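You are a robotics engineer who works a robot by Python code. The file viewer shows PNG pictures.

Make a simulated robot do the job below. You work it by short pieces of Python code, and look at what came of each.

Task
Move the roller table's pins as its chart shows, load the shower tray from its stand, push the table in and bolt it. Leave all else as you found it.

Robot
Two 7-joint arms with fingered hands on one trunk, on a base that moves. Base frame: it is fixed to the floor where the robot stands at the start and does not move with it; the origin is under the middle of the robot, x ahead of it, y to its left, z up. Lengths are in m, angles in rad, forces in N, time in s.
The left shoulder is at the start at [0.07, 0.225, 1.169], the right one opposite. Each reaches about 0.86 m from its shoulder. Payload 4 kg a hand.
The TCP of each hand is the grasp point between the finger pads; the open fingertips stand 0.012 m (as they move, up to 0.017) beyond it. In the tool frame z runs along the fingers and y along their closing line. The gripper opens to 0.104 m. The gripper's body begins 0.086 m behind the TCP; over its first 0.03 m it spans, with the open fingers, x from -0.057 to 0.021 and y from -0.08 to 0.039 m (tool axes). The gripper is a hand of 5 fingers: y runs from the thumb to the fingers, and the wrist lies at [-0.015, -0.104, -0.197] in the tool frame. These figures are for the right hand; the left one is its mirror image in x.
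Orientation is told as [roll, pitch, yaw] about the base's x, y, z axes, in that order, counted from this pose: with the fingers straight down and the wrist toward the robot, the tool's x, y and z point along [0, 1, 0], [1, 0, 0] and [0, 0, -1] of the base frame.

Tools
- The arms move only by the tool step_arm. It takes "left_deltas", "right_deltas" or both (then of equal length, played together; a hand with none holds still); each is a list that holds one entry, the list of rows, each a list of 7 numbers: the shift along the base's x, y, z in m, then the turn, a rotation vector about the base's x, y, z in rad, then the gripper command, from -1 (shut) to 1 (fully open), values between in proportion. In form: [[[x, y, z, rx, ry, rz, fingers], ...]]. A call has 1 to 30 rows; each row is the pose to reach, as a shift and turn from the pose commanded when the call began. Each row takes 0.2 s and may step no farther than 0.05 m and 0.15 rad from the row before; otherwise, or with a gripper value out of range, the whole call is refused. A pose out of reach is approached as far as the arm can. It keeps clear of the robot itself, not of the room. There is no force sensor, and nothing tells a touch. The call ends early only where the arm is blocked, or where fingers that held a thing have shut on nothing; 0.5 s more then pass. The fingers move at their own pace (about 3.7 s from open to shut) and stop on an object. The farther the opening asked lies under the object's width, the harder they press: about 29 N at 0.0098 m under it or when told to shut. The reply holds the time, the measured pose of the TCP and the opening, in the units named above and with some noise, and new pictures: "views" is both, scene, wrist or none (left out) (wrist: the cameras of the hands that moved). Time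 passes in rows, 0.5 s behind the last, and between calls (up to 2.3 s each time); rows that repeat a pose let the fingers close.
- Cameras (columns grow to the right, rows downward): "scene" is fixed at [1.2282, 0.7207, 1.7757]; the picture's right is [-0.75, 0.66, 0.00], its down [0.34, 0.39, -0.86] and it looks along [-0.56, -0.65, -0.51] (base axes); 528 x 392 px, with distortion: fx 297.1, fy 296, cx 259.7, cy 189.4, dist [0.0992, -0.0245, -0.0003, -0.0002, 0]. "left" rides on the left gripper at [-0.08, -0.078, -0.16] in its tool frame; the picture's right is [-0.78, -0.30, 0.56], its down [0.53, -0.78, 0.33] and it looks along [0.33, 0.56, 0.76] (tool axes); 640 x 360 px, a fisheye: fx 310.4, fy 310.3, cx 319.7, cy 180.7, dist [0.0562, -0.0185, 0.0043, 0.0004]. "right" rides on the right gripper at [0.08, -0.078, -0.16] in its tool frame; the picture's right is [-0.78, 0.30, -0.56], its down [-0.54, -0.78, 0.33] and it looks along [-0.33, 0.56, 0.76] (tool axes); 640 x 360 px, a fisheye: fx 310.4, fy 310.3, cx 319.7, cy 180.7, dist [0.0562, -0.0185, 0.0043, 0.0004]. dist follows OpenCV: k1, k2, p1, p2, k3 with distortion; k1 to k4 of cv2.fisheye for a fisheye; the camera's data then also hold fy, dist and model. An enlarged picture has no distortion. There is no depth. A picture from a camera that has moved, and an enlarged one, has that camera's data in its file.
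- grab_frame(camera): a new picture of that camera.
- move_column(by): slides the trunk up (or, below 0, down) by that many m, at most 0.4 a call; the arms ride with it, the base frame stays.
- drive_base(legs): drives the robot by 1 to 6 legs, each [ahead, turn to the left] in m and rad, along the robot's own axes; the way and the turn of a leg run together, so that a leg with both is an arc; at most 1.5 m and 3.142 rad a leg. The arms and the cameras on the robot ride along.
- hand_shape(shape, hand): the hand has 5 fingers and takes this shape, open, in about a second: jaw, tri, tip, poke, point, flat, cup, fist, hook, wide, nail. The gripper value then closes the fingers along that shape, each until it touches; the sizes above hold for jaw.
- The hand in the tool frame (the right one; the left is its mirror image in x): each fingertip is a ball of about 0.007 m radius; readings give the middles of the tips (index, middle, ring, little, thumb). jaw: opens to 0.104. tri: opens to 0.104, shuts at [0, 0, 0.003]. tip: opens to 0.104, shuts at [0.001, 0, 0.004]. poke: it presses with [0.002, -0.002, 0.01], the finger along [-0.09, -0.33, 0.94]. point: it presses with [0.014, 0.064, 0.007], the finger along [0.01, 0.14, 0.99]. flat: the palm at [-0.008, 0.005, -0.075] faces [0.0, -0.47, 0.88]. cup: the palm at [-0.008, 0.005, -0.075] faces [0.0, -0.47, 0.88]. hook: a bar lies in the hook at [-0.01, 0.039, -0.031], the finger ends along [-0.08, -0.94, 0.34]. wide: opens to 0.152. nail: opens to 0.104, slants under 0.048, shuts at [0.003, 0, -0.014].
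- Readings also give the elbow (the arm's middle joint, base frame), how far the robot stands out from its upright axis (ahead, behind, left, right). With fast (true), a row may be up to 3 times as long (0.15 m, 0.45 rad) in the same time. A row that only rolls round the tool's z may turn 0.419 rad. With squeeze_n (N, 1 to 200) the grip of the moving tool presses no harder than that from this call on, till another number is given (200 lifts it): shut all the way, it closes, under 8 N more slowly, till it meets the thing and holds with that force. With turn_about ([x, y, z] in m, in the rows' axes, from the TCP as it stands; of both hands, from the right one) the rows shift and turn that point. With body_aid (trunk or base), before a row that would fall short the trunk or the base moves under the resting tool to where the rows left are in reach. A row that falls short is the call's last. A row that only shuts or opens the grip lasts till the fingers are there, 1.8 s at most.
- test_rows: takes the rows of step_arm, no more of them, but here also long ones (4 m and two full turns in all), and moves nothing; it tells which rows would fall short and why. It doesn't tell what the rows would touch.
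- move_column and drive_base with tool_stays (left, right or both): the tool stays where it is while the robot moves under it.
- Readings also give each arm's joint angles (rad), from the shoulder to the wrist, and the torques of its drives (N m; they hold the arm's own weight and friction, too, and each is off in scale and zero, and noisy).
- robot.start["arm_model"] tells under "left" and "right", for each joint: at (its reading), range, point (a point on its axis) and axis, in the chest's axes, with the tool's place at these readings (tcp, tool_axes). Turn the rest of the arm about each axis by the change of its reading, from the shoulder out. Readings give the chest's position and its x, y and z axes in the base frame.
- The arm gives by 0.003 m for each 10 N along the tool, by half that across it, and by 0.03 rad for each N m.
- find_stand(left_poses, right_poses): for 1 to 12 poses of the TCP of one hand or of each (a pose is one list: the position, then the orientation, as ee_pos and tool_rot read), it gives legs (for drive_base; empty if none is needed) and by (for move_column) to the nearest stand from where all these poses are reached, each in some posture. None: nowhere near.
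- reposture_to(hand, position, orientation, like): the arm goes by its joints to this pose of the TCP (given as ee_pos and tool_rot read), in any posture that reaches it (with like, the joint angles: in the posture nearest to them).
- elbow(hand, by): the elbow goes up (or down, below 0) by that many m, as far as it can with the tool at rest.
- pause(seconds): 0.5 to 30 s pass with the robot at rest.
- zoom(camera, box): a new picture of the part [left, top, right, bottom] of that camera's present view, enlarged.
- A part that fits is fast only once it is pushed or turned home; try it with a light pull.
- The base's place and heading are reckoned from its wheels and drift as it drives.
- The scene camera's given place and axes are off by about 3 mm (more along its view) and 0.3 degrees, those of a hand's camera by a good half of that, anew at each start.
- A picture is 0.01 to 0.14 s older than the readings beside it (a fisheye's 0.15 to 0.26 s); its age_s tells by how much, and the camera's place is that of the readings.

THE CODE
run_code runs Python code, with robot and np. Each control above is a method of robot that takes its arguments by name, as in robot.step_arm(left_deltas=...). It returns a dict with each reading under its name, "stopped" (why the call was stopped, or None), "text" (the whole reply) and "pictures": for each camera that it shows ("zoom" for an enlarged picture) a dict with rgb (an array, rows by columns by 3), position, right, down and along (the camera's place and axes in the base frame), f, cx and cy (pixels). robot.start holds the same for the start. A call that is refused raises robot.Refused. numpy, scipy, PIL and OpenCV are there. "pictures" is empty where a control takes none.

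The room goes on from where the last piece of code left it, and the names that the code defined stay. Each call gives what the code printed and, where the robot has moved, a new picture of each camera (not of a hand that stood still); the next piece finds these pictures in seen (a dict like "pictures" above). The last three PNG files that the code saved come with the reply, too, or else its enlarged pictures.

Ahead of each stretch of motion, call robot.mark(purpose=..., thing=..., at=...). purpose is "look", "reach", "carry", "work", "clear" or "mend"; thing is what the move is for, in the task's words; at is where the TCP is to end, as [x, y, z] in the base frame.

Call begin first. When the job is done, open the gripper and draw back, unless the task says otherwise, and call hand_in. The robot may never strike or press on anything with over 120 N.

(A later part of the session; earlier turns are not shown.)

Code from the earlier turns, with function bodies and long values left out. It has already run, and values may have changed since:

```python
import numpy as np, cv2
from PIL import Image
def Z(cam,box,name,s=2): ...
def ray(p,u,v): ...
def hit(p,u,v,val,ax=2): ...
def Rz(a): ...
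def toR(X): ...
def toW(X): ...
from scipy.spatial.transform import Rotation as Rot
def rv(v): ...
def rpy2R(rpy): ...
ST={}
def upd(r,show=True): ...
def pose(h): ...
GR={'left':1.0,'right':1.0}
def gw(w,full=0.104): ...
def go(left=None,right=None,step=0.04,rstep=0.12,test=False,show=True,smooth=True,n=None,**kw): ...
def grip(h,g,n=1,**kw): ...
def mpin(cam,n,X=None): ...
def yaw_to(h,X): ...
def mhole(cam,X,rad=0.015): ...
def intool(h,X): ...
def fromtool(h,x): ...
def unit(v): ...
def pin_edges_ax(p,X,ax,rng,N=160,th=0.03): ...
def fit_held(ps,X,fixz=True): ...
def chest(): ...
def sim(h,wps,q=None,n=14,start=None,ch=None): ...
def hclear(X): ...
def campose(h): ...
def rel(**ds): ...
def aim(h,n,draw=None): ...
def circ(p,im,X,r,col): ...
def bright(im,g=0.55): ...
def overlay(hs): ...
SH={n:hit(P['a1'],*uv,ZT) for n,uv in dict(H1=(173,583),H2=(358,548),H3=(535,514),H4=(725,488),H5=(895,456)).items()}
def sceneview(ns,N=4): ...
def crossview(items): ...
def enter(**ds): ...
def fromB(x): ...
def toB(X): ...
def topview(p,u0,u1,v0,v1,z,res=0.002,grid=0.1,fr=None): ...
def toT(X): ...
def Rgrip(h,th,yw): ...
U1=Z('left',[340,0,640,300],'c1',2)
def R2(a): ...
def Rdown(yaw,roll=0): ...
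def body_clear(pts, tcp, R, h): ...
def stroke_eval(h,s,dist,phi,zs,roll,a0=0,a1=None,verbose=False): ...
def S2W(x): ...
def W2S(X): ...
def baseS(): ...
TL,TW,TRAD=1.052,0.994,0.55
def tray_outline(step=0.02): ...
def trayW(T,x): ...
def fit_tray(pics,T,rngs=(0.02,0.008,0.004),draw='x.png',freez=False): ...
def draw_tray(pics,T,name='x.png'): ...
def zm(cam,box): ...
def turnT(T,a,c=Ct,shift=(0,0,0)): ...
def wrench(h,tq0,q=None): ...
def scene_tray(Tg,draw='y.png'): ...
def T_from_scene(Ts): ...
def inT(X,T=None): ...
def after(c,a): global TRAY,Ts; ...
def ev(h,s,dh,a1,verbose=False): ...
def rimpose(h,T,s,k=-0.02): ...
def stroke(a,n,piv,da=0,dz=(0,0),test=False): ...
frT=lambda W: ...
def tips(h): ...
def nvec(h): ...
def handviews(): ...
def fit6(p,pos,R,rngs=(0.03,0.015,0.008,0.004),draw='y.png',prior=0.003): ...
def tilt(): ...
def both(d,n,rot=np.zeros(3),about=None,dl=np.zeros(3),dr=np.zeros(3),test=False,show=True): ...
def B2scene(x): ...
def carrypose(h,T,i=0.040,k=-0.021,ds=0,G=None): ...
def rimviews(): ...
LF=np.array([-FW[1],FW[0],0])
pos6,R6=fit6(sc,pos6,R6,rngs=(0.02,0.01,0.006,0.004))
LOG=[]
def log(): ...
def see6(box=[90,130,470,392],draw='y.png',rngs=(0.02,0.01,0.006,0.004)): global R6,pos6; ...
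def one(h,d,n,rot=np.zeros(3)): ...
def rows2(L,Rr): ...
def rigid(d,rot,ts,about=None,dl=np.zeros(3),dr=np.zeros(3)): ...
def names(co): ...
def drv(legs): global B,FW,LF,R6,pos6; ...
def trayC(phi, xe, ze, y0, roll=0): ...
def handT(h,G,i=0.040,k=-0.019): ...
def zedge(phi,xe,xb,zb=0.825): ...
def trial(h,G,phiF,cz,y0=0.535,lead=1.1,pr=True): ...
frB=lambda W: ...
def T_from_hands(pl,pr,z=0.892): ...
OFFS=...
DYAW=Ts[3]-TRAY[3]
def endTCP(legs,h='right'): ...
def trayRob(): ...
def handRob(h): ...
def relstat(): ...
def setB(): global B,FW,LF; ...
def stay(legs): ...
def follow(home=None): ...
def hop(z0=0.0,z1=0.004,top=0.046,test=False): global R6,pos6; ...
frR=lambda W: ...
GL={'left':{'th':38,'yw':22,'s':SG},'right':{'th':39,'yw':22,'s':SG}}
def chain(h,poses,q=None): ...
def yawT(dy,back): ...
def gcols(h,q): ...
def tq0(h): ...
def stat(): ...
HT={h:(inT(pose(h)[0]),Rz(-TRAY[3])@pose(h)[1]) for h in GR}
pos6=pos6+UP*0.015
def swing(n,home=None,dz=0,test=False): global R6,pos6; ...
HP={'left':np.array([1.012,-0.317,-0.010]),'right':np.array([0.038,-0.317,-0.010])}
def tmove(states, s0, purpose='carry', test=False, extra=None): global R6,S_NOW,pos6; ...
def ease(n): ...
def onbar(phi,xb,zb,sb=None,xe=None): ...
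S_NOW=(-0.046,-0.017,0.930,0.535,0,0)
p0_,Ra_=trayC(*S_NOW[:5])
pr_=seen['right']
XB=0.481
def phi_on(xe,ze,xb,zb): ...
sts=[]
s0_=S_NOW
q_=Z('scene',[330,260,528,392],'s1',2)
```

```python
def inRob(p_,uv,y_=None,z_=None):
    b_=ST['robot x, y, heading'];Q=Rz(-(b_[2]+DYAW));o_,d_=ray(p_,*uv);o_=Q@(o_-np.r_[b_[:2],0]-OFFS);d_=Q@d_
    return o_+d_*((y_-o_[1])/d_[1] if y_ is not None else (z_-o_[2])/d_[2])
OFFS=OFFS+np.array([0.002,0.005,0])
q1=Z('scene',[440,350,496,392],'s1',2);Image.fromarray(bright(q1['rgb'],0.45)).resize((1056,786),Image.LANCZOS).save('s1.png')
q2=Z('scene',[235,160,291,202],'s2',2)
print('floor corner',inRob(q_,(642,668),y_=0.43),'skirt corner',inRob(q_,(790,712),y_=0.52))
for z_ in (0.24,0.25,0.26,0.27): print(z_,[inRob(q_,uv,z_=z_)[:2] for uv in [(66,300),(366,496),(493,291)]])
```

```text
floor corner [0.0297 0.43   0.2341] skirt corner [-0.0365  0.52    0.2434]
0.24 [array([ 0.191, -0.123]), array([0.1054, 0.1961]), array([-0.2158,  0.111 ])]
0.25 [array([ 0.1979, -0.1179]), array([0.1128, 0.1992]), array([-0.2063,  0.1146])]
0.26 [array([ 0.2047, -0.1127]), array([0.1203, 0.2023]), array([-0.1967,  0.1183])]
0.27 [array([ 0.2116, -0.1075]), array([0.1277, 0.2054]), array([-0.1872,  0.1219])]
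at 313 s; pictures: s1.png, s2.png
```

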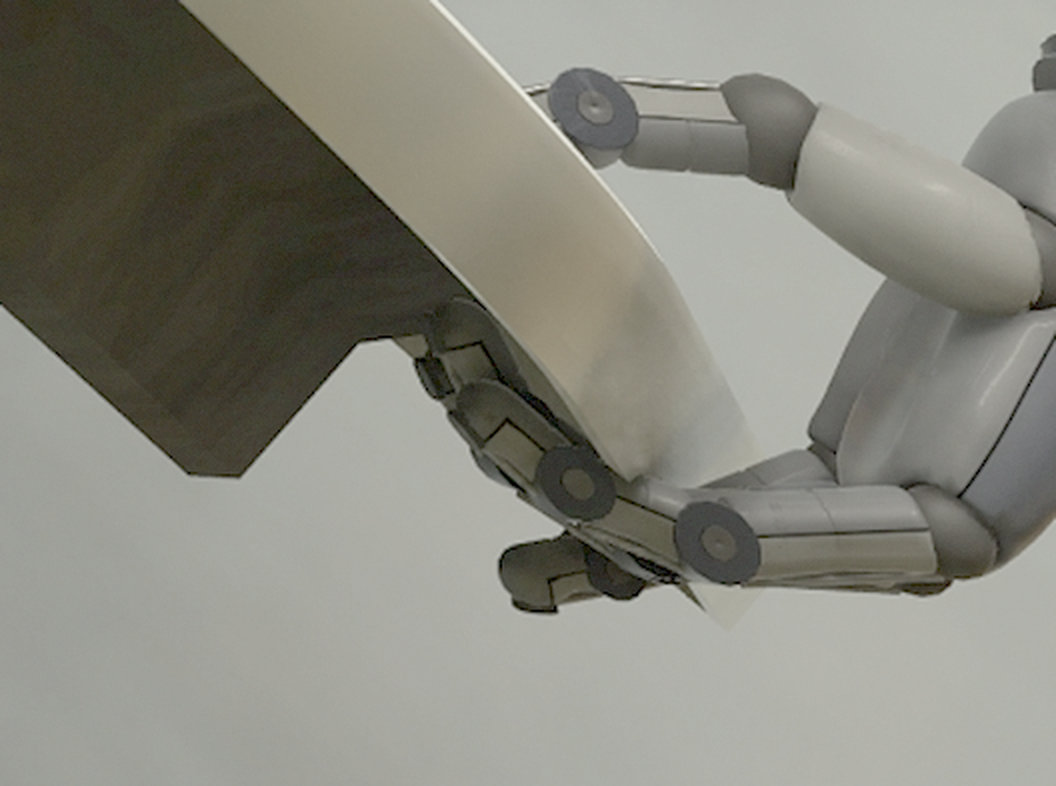

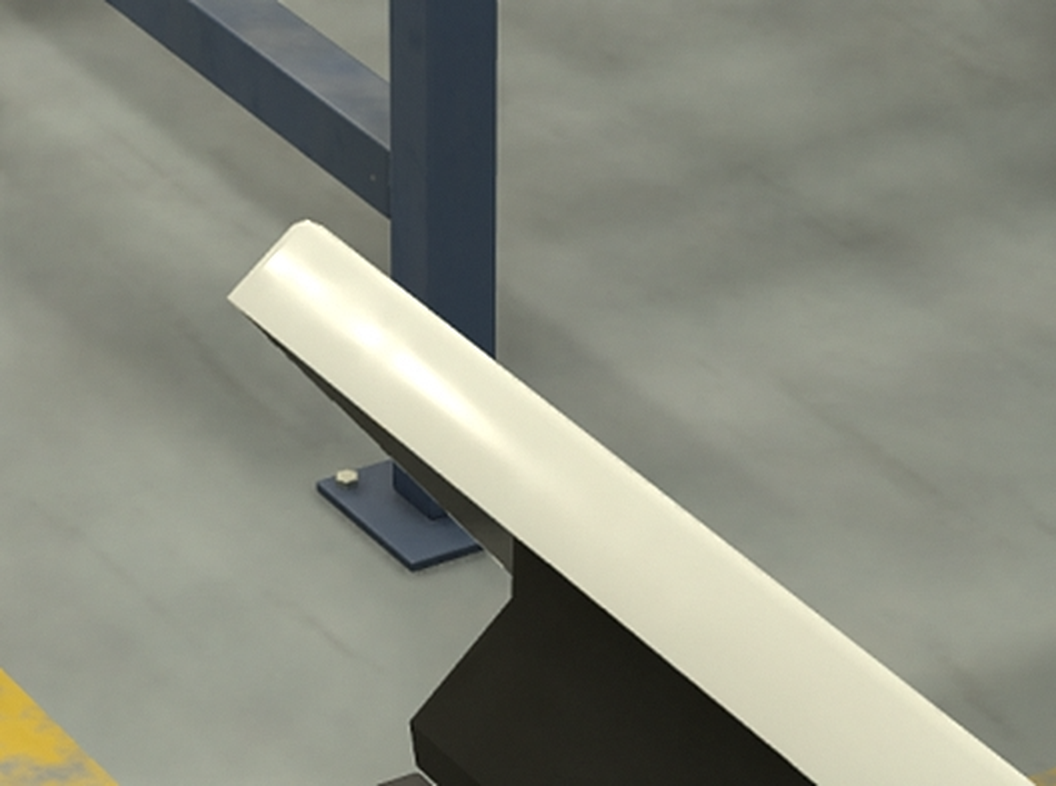

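```python
fr_=inRob(q2,(305,218),y_=-0.537);hp_=handRob('right')[0];ph_=np.arctan2(fr_[2]-hp_[2],fr_[0]-hp_[0])-0.01/0.68;print(fr_,np.degrees(ph_),'s of hand',TW-np.hypot(fr_[2]-hp_[2],fr_[0]-hp_[0]),'edge',fr_-TW*np.array([np.cos(ph_),0,np.sin(ph_)]))
sts=[];s0_=S_NOW
for t_ in ease(5):
    ze_=s0_[2]+(0.260-s0_[2])*t_;xe_=-0.028;ph_=s0_[0]+0.012*t_;sts.append((ph_,xe_,ze_,0.535,0,ph_-0.03))
tmove(sts,S_NOW);print(S_NOW)
handviews();q2=Z('scene',[235,160,291,202],'s2',2)
```

```text
[ 0.5654 -0.537   1.0578] 51.82449997346754 s of hand 0.33311056545596585 edge [-0.0489 -0.537   0.2764]
every row is in reach
 max step 0.007047847008903748
t 314.4 stopped None base [-0.1514, 0.2966, -0.15] chest [-0.1534, 0.2977, 1.0069]
left [0.0849, 0.7495, 0.5254] [-1.523, 0.506, 0.557] w 0.0339 elbow [-0.1995, 0.63, 0.7364] q [-0.59, 0.237, 0.99, 1.087, 2.0, -1.41, -0.106] tq [0.79, 0.48, -4.05, 3.86, -1.09, 1.61, -0.33]
right [-0.0644, -0.2208, 0.5231] [1.544, 0.482, -0.865] w 0.0458 elbow [-0.2708, -0.01, 0.7261] q [-0.49, 0.243, 1.134, 0.993, 1.88, -1.518, -0.119] tq [-0.81, 5.65, -1.47, 4.42, -0.3, 1.15, -0.29]
tilt (-0.0035, 0.0006) col [-0.502, 0.438] hands in chest [array([ 0.166 ,  0.4822, -0.4824]), array([ 0.1642, -0.4995, -0.4841])]
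wrench [array([ 20.4,  -8.5, -19.1,   0.9,   0.7,   0.8]), array([ 13.5,  11.5, -12.6,  -0.8,  -0.2,  -2.4])]
left off nominal [-0.0034  0.0061  0.0171]
right off nominal [-0.006  -0.0016  0.0148]
(np.float64(0.9306578970574872), -0.028, np.float64(0.26), 0.535, 0, np.float64(0.9006578970574872))
at 314 s; pictures: scene, right, left, x.png, s2.png
```

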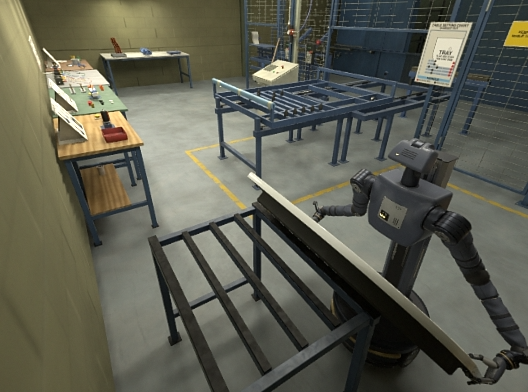

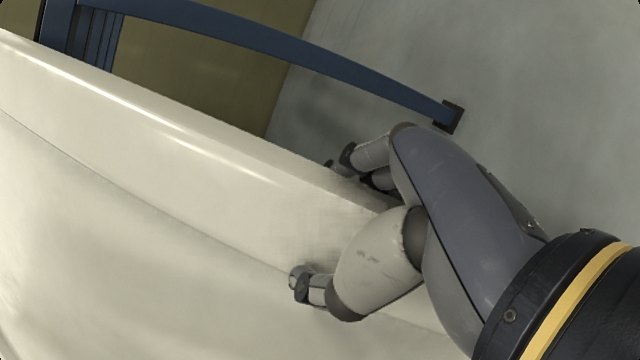

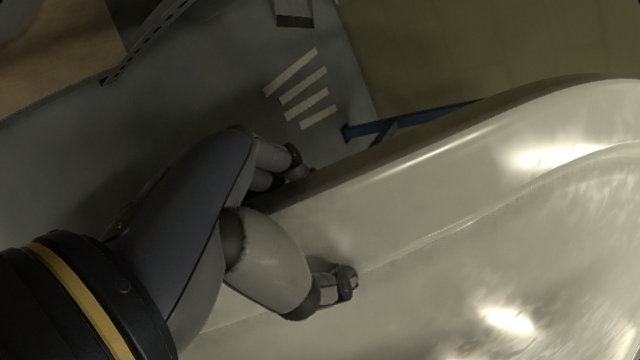

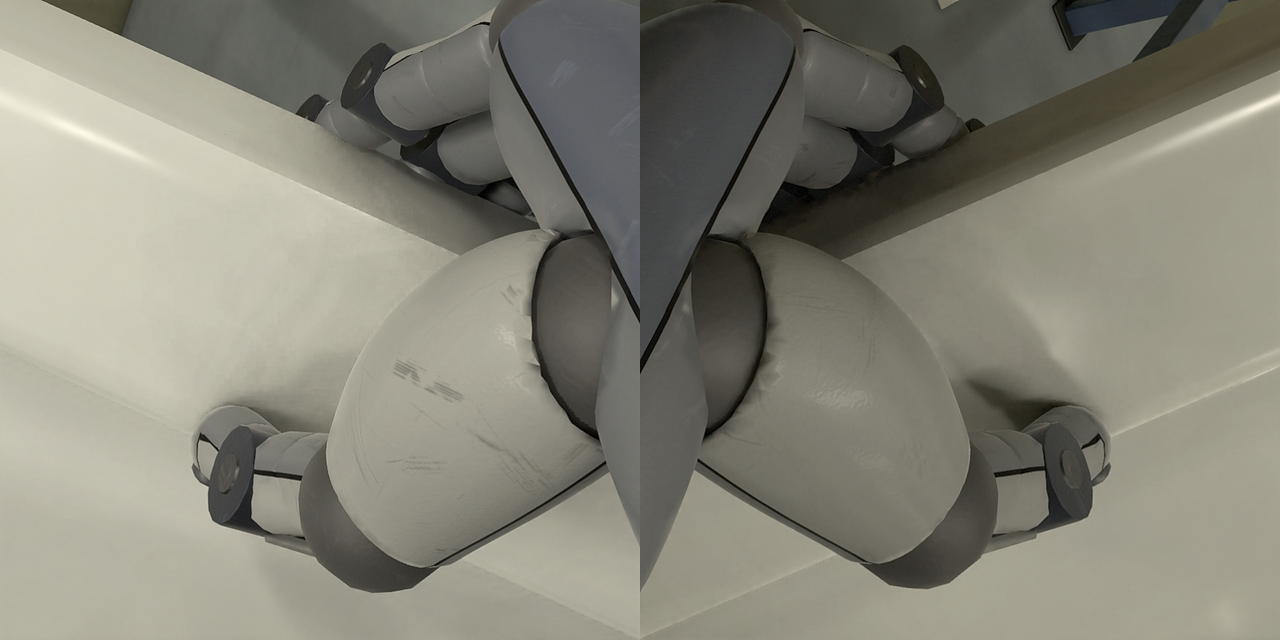

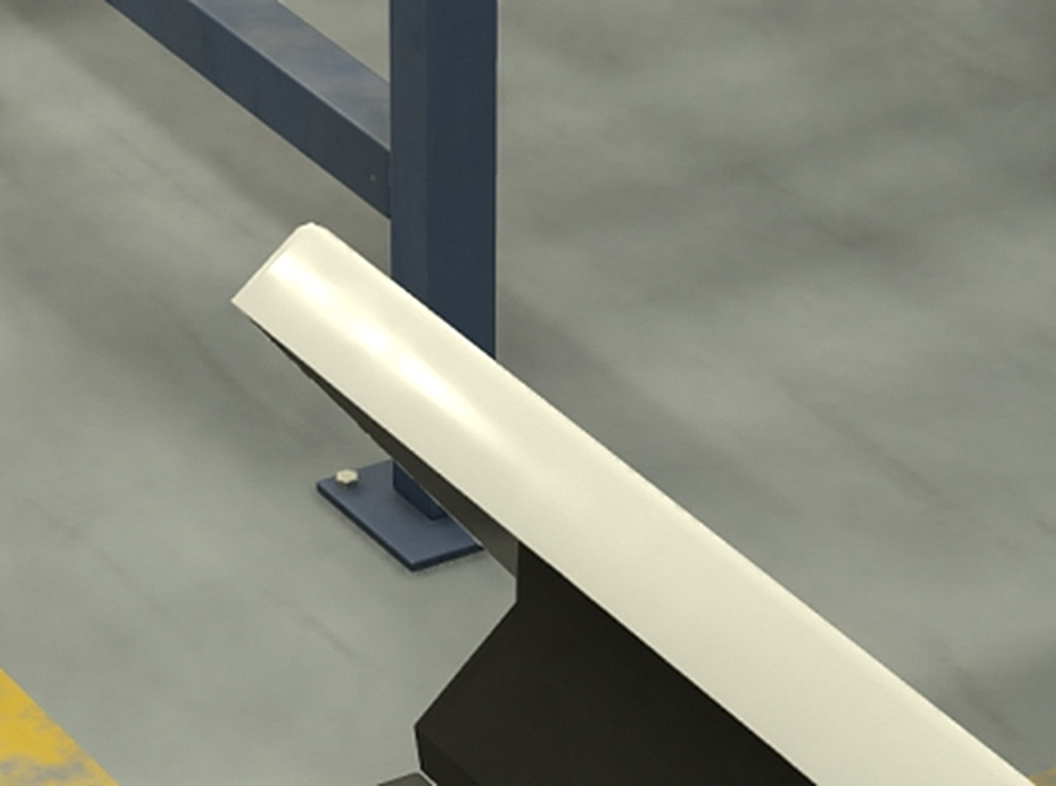

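```python
sts=[];s0_=S_NOW;n_=14
for j,t_ in enumerate(ease(n_)):
    k_=min(1,(j+1)/5)
    ph_=s0_[0]+0.26*t_;sts.append((ph_,-0.028-0.014*k_-0.006*t_,0.26+0.016*k_-0.0043*t_,0.535,0,s0_[5]+0.25*t_))
tmove(sts,S_NOW);print(S_NOW)
handviews();q_=Z('scene',[240,120,528,392],'s1',2)
```

```text
every row is in reach
 max step 0.012183623259823204
t 315.9 stopped stopped in row 6 (left hand): the arm was blocked; the commanded pose is now the measured one base [-0.1514, 0.2966, -0.15] chest [-0.1463, 0.2953, 1.0085]
left [0.0728, 0.7529, 0.5293] [-1.606, 0.532, 0.487] w 0.0353 elbow [-0.1952, 0.6379, 0.7405] q [-0.588, 0.271, 0.993, 1.0, 2.04, -1.511, -0.112] tq [-7.29, 5.47, 8.99, 8.59, 5.65, -7.78, -0.19]
right [-0.0739, -0.2185, 0.5321] [1.631, 0.494, -0.797] w 0.0435 elbow [-0.2714, -0.0184, 0.7278] q [-0.49, 0.278, 1.138, 0.909, 1.925, -1.614, -0.124] tq [-9.07, 16.25, 5.96, 10.62, 6.61, -7.37, -0.41]
tilt (0.0049, 0.0004) col [-0.5, 0.44] hands in chest [array([ 0.1502,  0.4851, -0.4787]), array([ 0.1511, -0.4973, -0.4754])]
wrench [array([-13.7,  -9.7,  32.1,   0.9,  -0.3,   0.4]), array([-10.5,  13. ,  34.8,  -1. ,  -0.8,  -1.2])]
left off nominal [ 0.0746  0.0077 -0.0331]
right off nominal [ 0.0747 -0.0007 -0.0303]
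(np.float64(1.1906578970574873), np.float64(-0.048), np.float64(0.2717), 0.535, 0, np.float64(1.1506578970574872))
at 316 s; pictures: scene, right, left, x.png, s1.png
```

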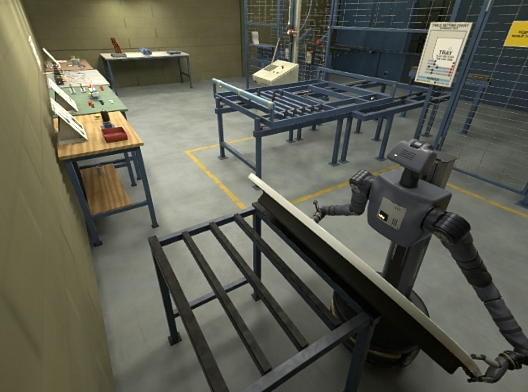

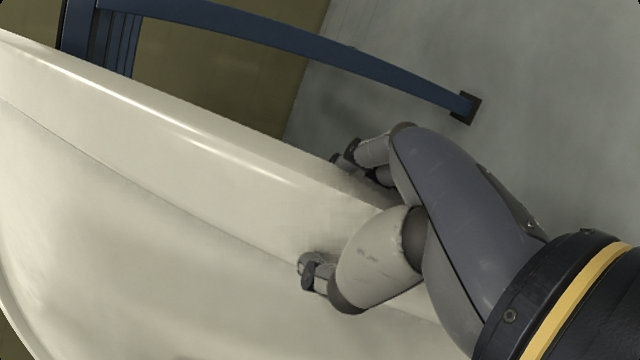

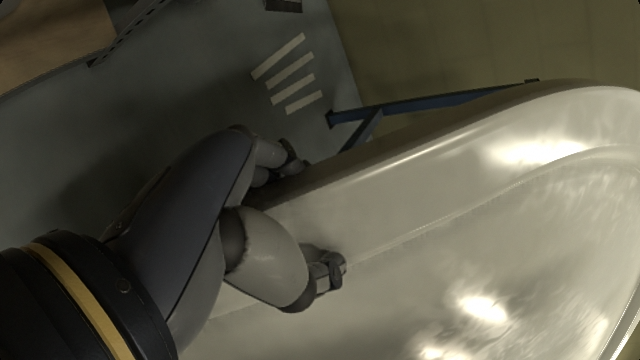

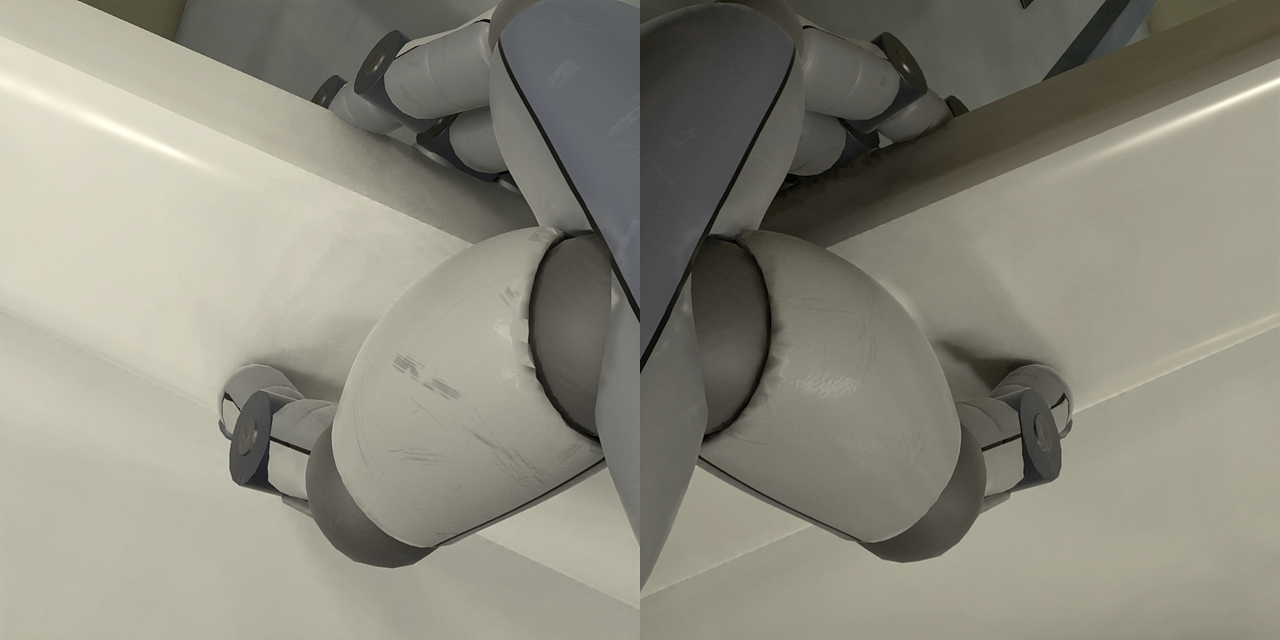

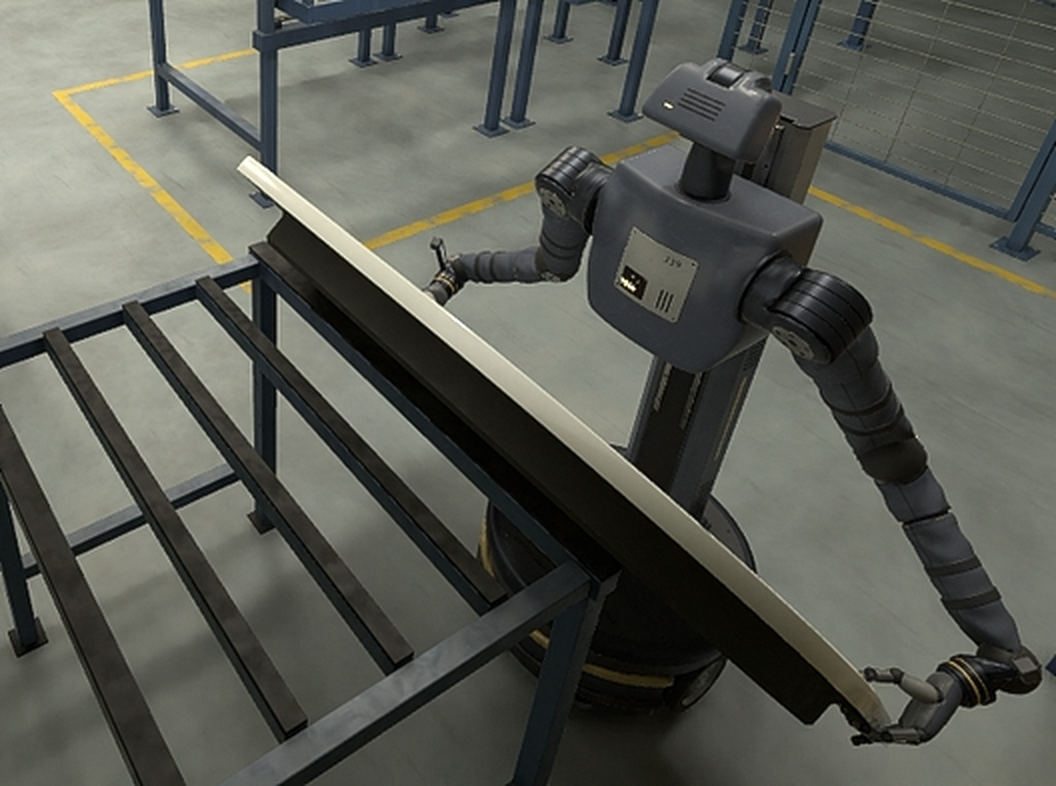

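```python
q2=Z('scene',[235,160,291,202],'s2',2)
g_=q2['rgb'][...,0].astype(float);m_=g_>190;ys,xs=np.nonzero(m_[:,:260]);k_=np.argmin(ys);uv_=(xs[ys<=ys.min()+0].mean()*2+0.5,ys.min()*2);print(uv_)
fr_=inRob(q2,uv_,y_=-0.537);ph_=np.arcsin((fr_[2]-0.275)/TW);xe_=fr_[0]-TW*np.cos(ph_);print(fr_,np.degrees(ph_),xe_)
pt_,Rt_=trayC(ph_,xe_,0.275,0.535)
for h in GR:
    p_,R_=handRob(h);print(h,Rt_.T@(p_-pt_),Rz(np.pi/2)@Rot.from_matrix(Rt_.T@R_@HT[h][1].T).as_rotvec(),'thumb',Rt_.T@(p_+R_@np.array(ST[h+'_fingertips'][4])-pt_))
```

```text
(np.float64(319.5), np.int64(240))
[ 0.561  -0.537   1.0496] 51.19594289334097 -0.06189777447533318
left [ 1.0197 -0.3332 -0.0085] [-0.126  -0.0436  0.0154] thumb [ 1.0083 -0.331   0.0066]
right [ 0.0373 -0.3354 -0.0068] [ 0.1094 -0.0834 -0.0219] thumb [ 0.0485 -0.3319  0.0072]
at 316 s; pictures: s2.png
```

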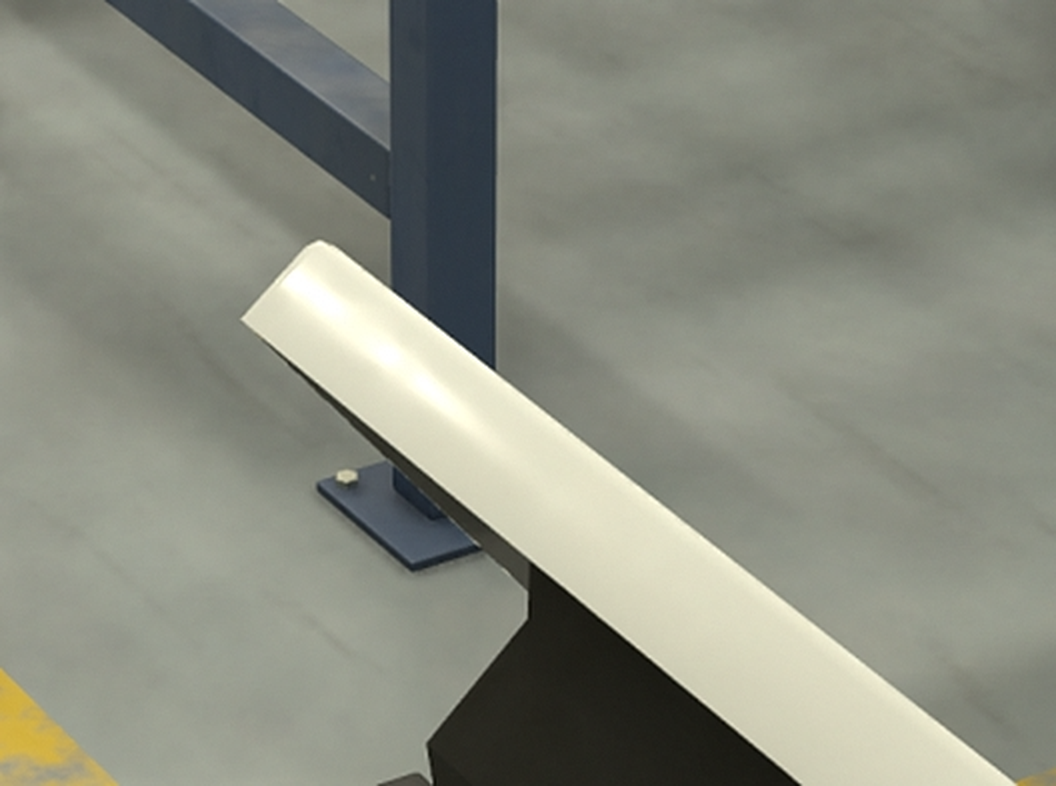

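```python
def robW(p_,R_):
    b_=ST['robot x, y, heading'];Q=Rz(b_[2]);return Q@p_+np.r_[b_[:2],0],Q@R_
def gripW(h,tr,s_,i=0.040,k=-0.021):
    ph,Rh=handT(h,{**GL[h],'s':s_},i=i+(0.004 if h=='left' else 0),k=k);return robW(tr[0]+tr[1]@ph,tr[1]@Rh)
def showrel(tr):
    for h in GR:
        p_,R_=handRob(h);print(h,tr[1].T@(p_-tr[0]),Rz(np.pi/2)@Rot.from_matrix(tr[1].T@R_@HT[h][1].T).as_rotvec(),'thumb',tr[1].T@(p_+R_@np.array(ST[h+'_fingertips'][4])-tr[0]),[t[1] for t in ST[h+'_fingertips']])
def rimv(tr,s_):
    pw,Rw=robW(*tr);frT=lambda W:np.array(W)@Rw.T+pw;y1=round(-s_+0.04,2)
    a=topview(zm('left',[260,60,460,260]),0.94,1.12,y1-0.2,y1,0,res=0.0004,grid=0.02,fr=frT);b=topview(zm('right',[180,60,380,260]),-0.06,0.12,y1-0.2,y1,0,res=0.0004,grid=0.02,fr=frT)
    Image.fromarray(bright(np.hstack([a[:495],b[:495]]),0.8)).save('z.png')
TR=trayC(ph_,xe_,0.275,0.532);nW=robW(*TR)[1][:,2]
robot.mark(purpose="mend",thing="shower tray",at=[float(x) for x in gripW('right',TR,0.445)[0]])
rel(left=(-nW*0.018+LF*0.002,3,gw(0.09)),right=(-nW*0.018-LF*0.002,3,gw(0.09)));showrel(TR)
WP={h:[(*gripW(h,TR,0.36,i=0.034),gw(0.09)),(*gripW(h,TR,0.435,i=0.034),gw(0.09)),(*gripW(h,TR,0.445,i=0.040),gw(0.09))] for h in GR}
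go(left=WP['left'],right=WP['right'],n=8);log();stat();showrel(TR);rimv(TR,0.445);handviews()
```

```text
t 317.8 stopped None base [-0.1513, 0.2966, -0.15] chest [-0.1501, 0.2978, 1.0069]
left [0.0853, 0.7501, 0.5163] [-1.57, 0.505, 0.539] w 0.0921 elbow [-0.1865, 0.6296, 0.7344] q [-0.557, 0.251, 0.993, 1.004, 2.018, -1.452, -0.141] tq [-3.67, 5.14, 3.64, 3.44, 1.14, -0.54, 0.04]
right [-0.0624, -0.2196, 0.5189] [1.598, 0.471, -0.843] w 0.0941 elbow [-0.2608, -0.0138, 0.7216] q [-0.463, 0.258, 1.136, 0.913, 1.902, -1.557, -0.157] tq [-4.41, 12.46, 1.92, 4.63, 1.22, -0.66, -0.12]
left [ 1.0158 -0.331  -0.0265] [-0.0738 -0.0453  0.0034] thumb [ 0.9836 -0.3299  0.0165] [0.0491, 0.0514, 0.0531, 0.0565, -0.0536]
right [ 0.0349 -0.3323 -0.024 ] [ 0.0626 -0.0832 -0.0102] thumb [ 0.067  -0.3303  0.0174] [0.0578, 0.0519, 0.0516, 0.0559, -0.0523]
t 319.9 stopped None base [-0.1512, 0.2965, -0.15] chest [-0.1497, 0.2988, 1.0062]
left [0.1488, 0.7394, 0.6101] [-1.489, 0.51, 0.635] w 0.0916 elbow [-0.2228, 0.6102, 0.7477] q [-0.667, 0.168, 0.997, 1.569, 1.925, -1.19, 0.269] tq [-2.14, 3.2, 2.34, 7.16, 2.47, -2.13, 0.22]
right [0.0049, -0.2282, 0.6107] [1.478, 0.506, -0.957] w 0.091 elbow [-0.2852, 0.0268, 0.7264] q [-0.552, 0.143, 1.119, 1.541, 1.791, -1.306, 0.312] tq [-3.21, 10.79, 1.94, 6.61, 1.93, -0.65, -0.12]
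tilt (-0.0, -0.0005) col [-0.5, 0.44] hands in chest [array([ 0.2291,  0.4806, -0.3958]), array([ 0.2319, -0.4977, -0.3957])]
wrench [array([ 2.8, -7.1,  4.2,  0.2,  0.3,  0. ]), array([ 0.5,  3.1, -1. , -0.1, -0.9, -0.5])]
left [ 1.0148 -0.4443 -0.0178] [0.0011 0.006  0.0008] thumb [ 0.9795 -0.4453  0.0226] [0.0501, 0.0514, 0.0531, 0.0554, -0.0536]
right [ 0.0365 -0.4463 -0.0193] [-0.0162  0.0144 -0.0042] thumb [ 0.0721 -0.4477  0.0194] [0.0518, 0.0519, 0.0516, 0.0526, -0.0524]
at 320 s; pictures: scene, right, left, z.png, x.png
```

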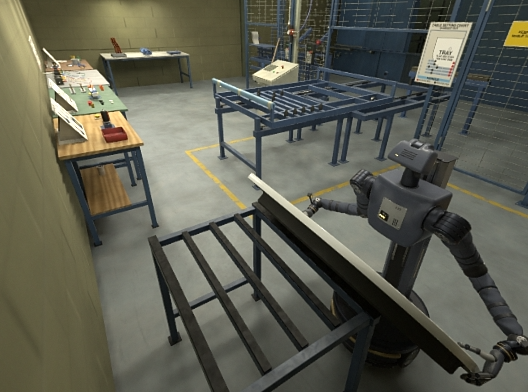

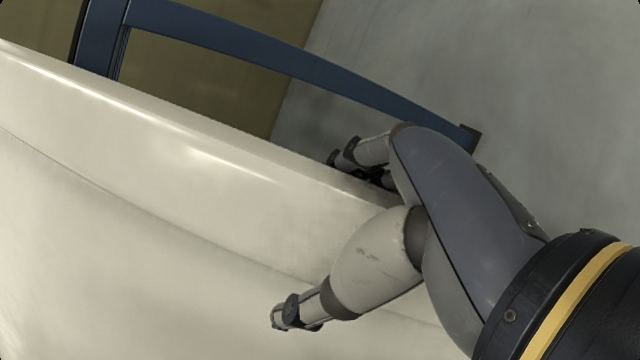

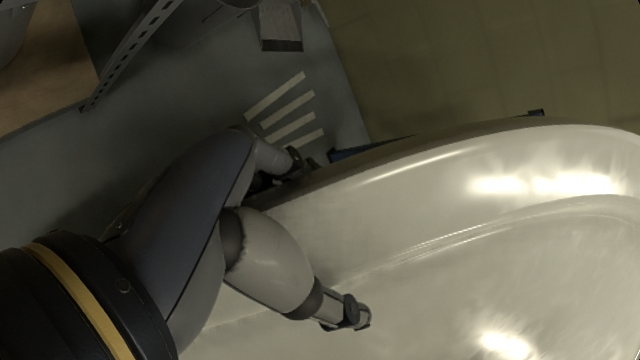

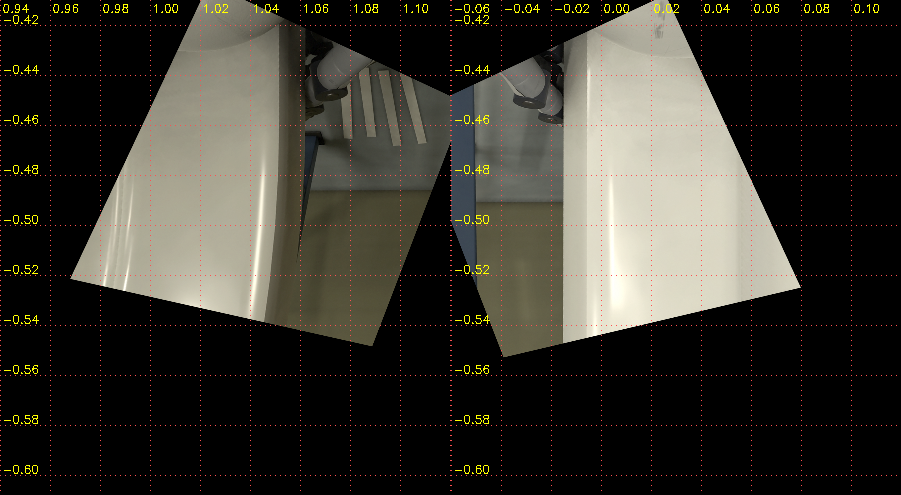

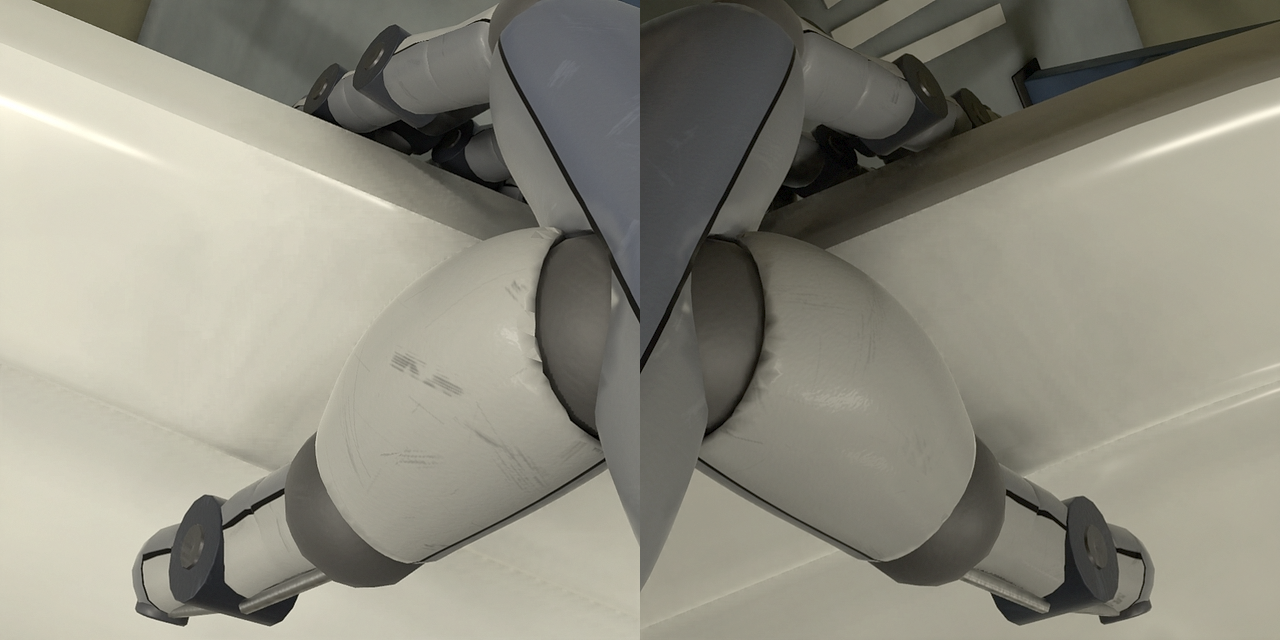

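```python
robot.mark(purpose="reach",thing="shower tray",at=[float(x) for x in pose('right')[0]])
grip('both',-1,2);showrel(TR)
HP={'left':np.array([1.013,-0.445,-0.015]),'right':np.array([0.038,-0.445,-0.015])}
S_NOW=(ph_,xe_,0.275,0.532,0,ph_);PH_LEAN=ph_
dd=np.cumsum([3,4,4,3,3,3,4,5,7,9,11,12,12,11,10,8,5,2])/1000/0.445
sts=[(PH_LEAN+d_,xe_,0.275+0.033*(np.cos(PH_LEAN+d_)-np.cos(PH_LEAN))+0.001*min(j,2),0.532,0,PH_LEAN+d_) for j,d_ in enumerate(dd)]
tmove(sts,S_NOW);print(S_NOW)
handviews();q_=Z('scene',[240,120,528,392],'s1',2)
```

```text
t 323.4 stopped None base [-0.1513, 0.2965, -0.15] chest [-0.1484, 0.2968, 1.0074]
left [0.1505, 0.7365, 0.6106] [-1.497, 0.51, 0.628] w 0.0557 elbow [-0.2251, 0.6066, 0.7437] q [-0.665, 0.168, 0.995, 1.573, 1.927, -1.194, 0.271] tq [-2.9, 3.63, 3.16, 4.85, 1.41, -0.79, 0.07]
right [0.0051, -0.2284, 0.6105] [1.488, 0.497, -0.927] w 0.0324 elbow [-0.2809, 0.0205, 0.7261] q [-0.546, 0.157, 1.117, 1.517, 1.805, -1.328, 0.291] tq [-3.62, 10.22, 2.39, 6.43, 2.08, -0.4, 0.38]
left [ 1.0122 -0.4461 -0.0192] [-0.0044  0.001   0.0027] thumb [ 0.9884 -0.4462  0.0073] [0.049, 0.0136, 0.0296, 0.0574, -0.0355]
right [ 0.0364 -0.4463 -0.0196] [0.0032 0.0018 0.0118] thumb [ 0.0602 -0.4477  0.0063] [0.0273, 0.0097, 0.0175, 0.0544, -0.0351]
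every row is in reach
 max step 0.011623254851243289
t 327.4 stopped None base [-0.1512, 0.2965, -0.15] chest [-0.1446, 0.2958, 1.0064]
left [0.0636, 0.7496, 0.6641] [-1.711, 0.318, 0.502] w 0.0455 elbow [-0.2407, 0.5957, 0.7566] q [-0.712, 0.112, 1.169, 1.44, 2.225, -1.527, 0.061] tq [-10.09, 0.7, 9.69, 4.74, 3.57, -4.83, -0.06]
right [-0.0789, -0.2139, 0.6631] [1.696, 0.314, -0.805] w 0.0329 elbow [-0.3, 0.0333, 0.7337] q [-0.609, 0.126, 1.286, 1.396, 2.108, -1.616, 0.115] tq [-14.51, 5.74, 8.98, 6.16, 5.42, -5.03, -0.04]
tilt (0.0063, 0.0006) col [-0.5, 0.44] hands in chest [array([ 0.1398,  0.4797, -0.3417]), array([ 0.1437, -0.4942, -0.3421])]
wrench [array([-20.8,  -5.9,  13.3,   0.6,   0.3,  -0.1]), array([-28.1,  15.1,  16.5,   0.1,  -1.1,  -2.1])]
left off nominal [ 0.0128 -0.0009 -0.0064]
right off nominal [ 0.0159  0.0001 -0.0074]
(np.float64(1.1542119244551627), np.float64(-0.06189777447533318), np.float64(0.2696733512706693), 0.532, 0, np.float64(1.1542119244551627))
at 327 s; pictures: scene, right, left, x.png, s1.png
```

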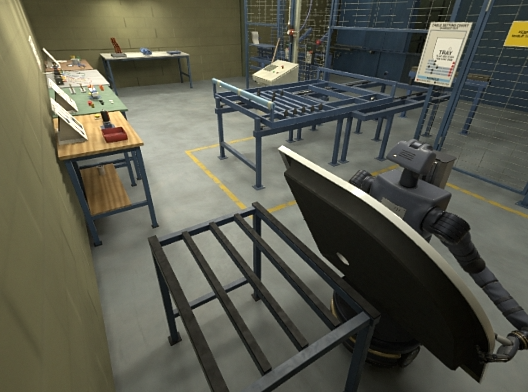

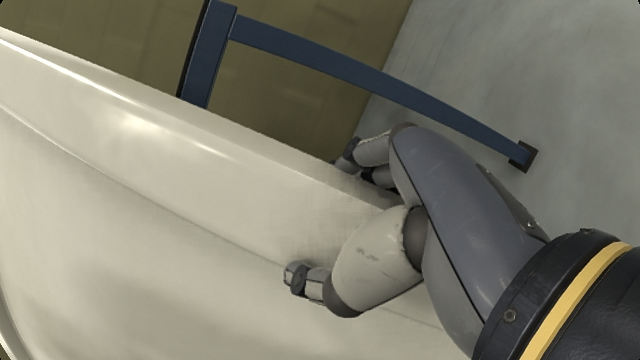

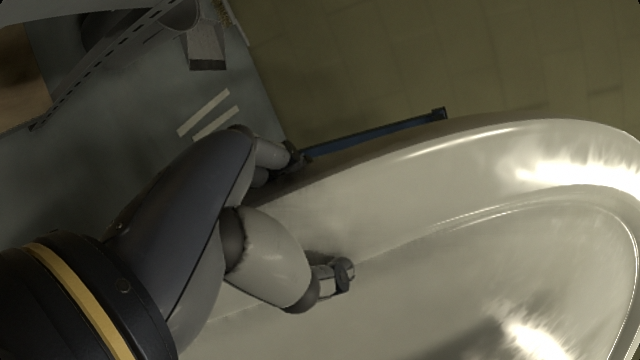

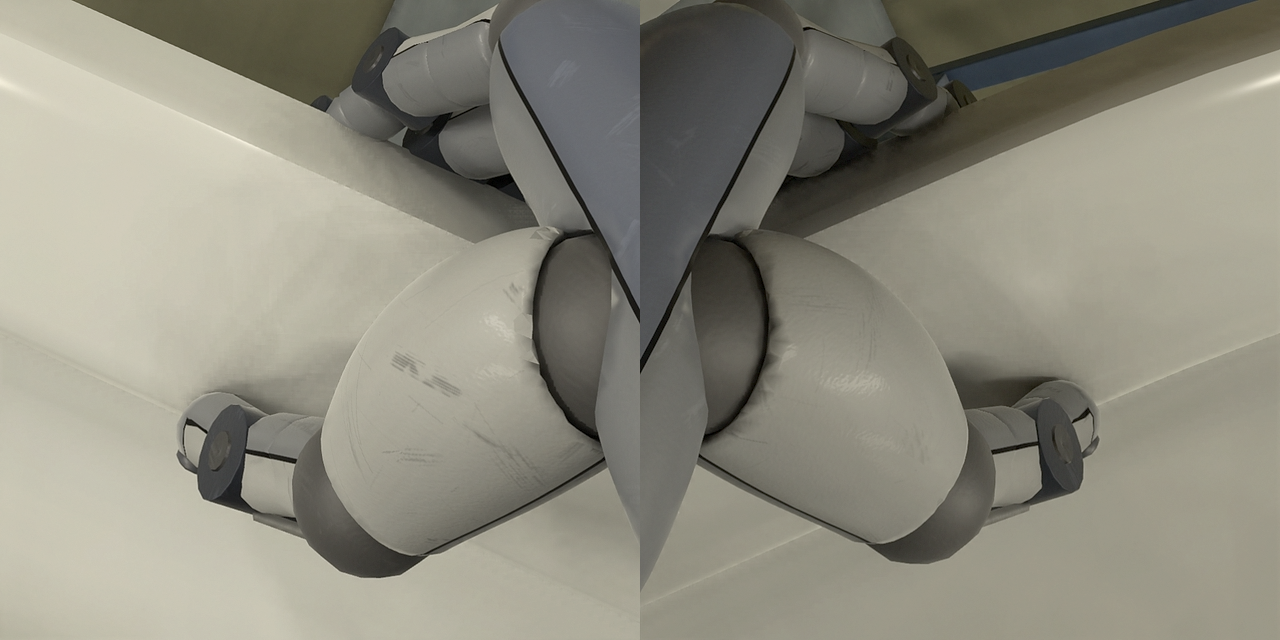

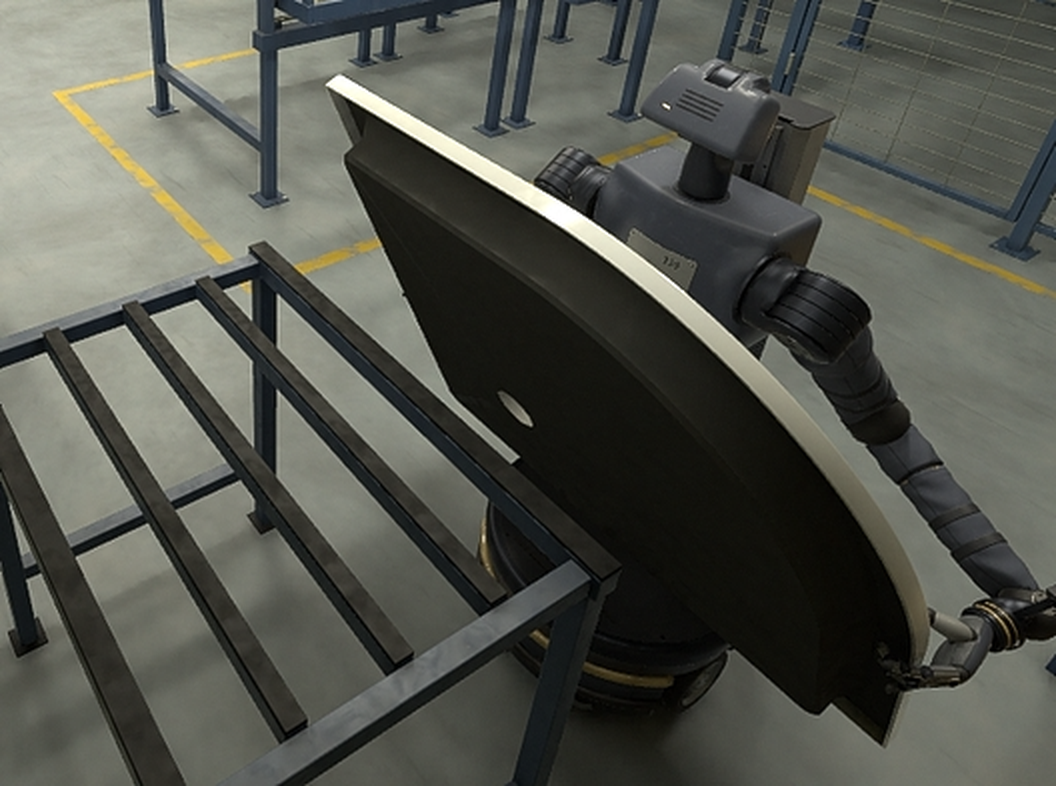

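```python
print({k:toR(v) for k,v in SH.items()})
sf=seen['scene'];print('blue thing',toR(hit(sf,527,350,0)),toR(hit(sf,527,350,0.05)))
lg=[s for s in LOG if abs(s['time']-298.5)<0.2][0];pl=dict(seen['left']);Rn=rpy2R(lg['left_tool_rot'])@pose('left')[1].T
for k in ['right','down','along']: pl[k]=Rn@np.array(pl[k])
pl['position']=np.array(lg['left_ee_pos'])+Rn@(np.array(seen['left']['position'])-pose('left')[0])
for nm,uv in [('blue tip',(55,180)),('blue',(0,222)),('blue upright foot',(17,195)),('shelf post',(265,22)),('shelf post2',(40,148)),('stand leg',(362,133))]: print(nm,toR(hit(pl,*uv,0.0)+OFFS))
Image.fromarray(topview(sf,-3.0,1.0,-2.0,1.2,0,res=0.004,grid=0.5,fr=frR)).save('x.png')
Z('scene',[300,70,440,175],'s2',2)
Image.fromarray(bright(U1['rgb'],0.6)).save('y.png')
```

```text
{'H1': array([-0.7325, -1.5566,  0.843 ]), 'H2': array([-0.8451, -1.5563,  0.843 ]), 'H3': array([-0.9568, -1.5566,  0.843 ]), 'H4': array([-1.0686, -1.5424,  0.843 ]), 'H5': array([-1.1816, -1.5416,  0.843 ])}
blue thing [-0.8402  0.7735  0.    ] [-0.786   0.7776  0.05  ]
blue tip [-0.873   0.8229  0.    ]
blue [-1.3806  0.8045  0.    ]
blue upright foot [-1.143   0.8618  0.    ]
shelf post [0.1612 0.9776 0.    ]
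shelf post2 [-0.8609  0.9685  0.    ]
stand leg [0.3403 0.4966 0.    ]
at 327 s; pictures: x.png, s2.png, y.png
```

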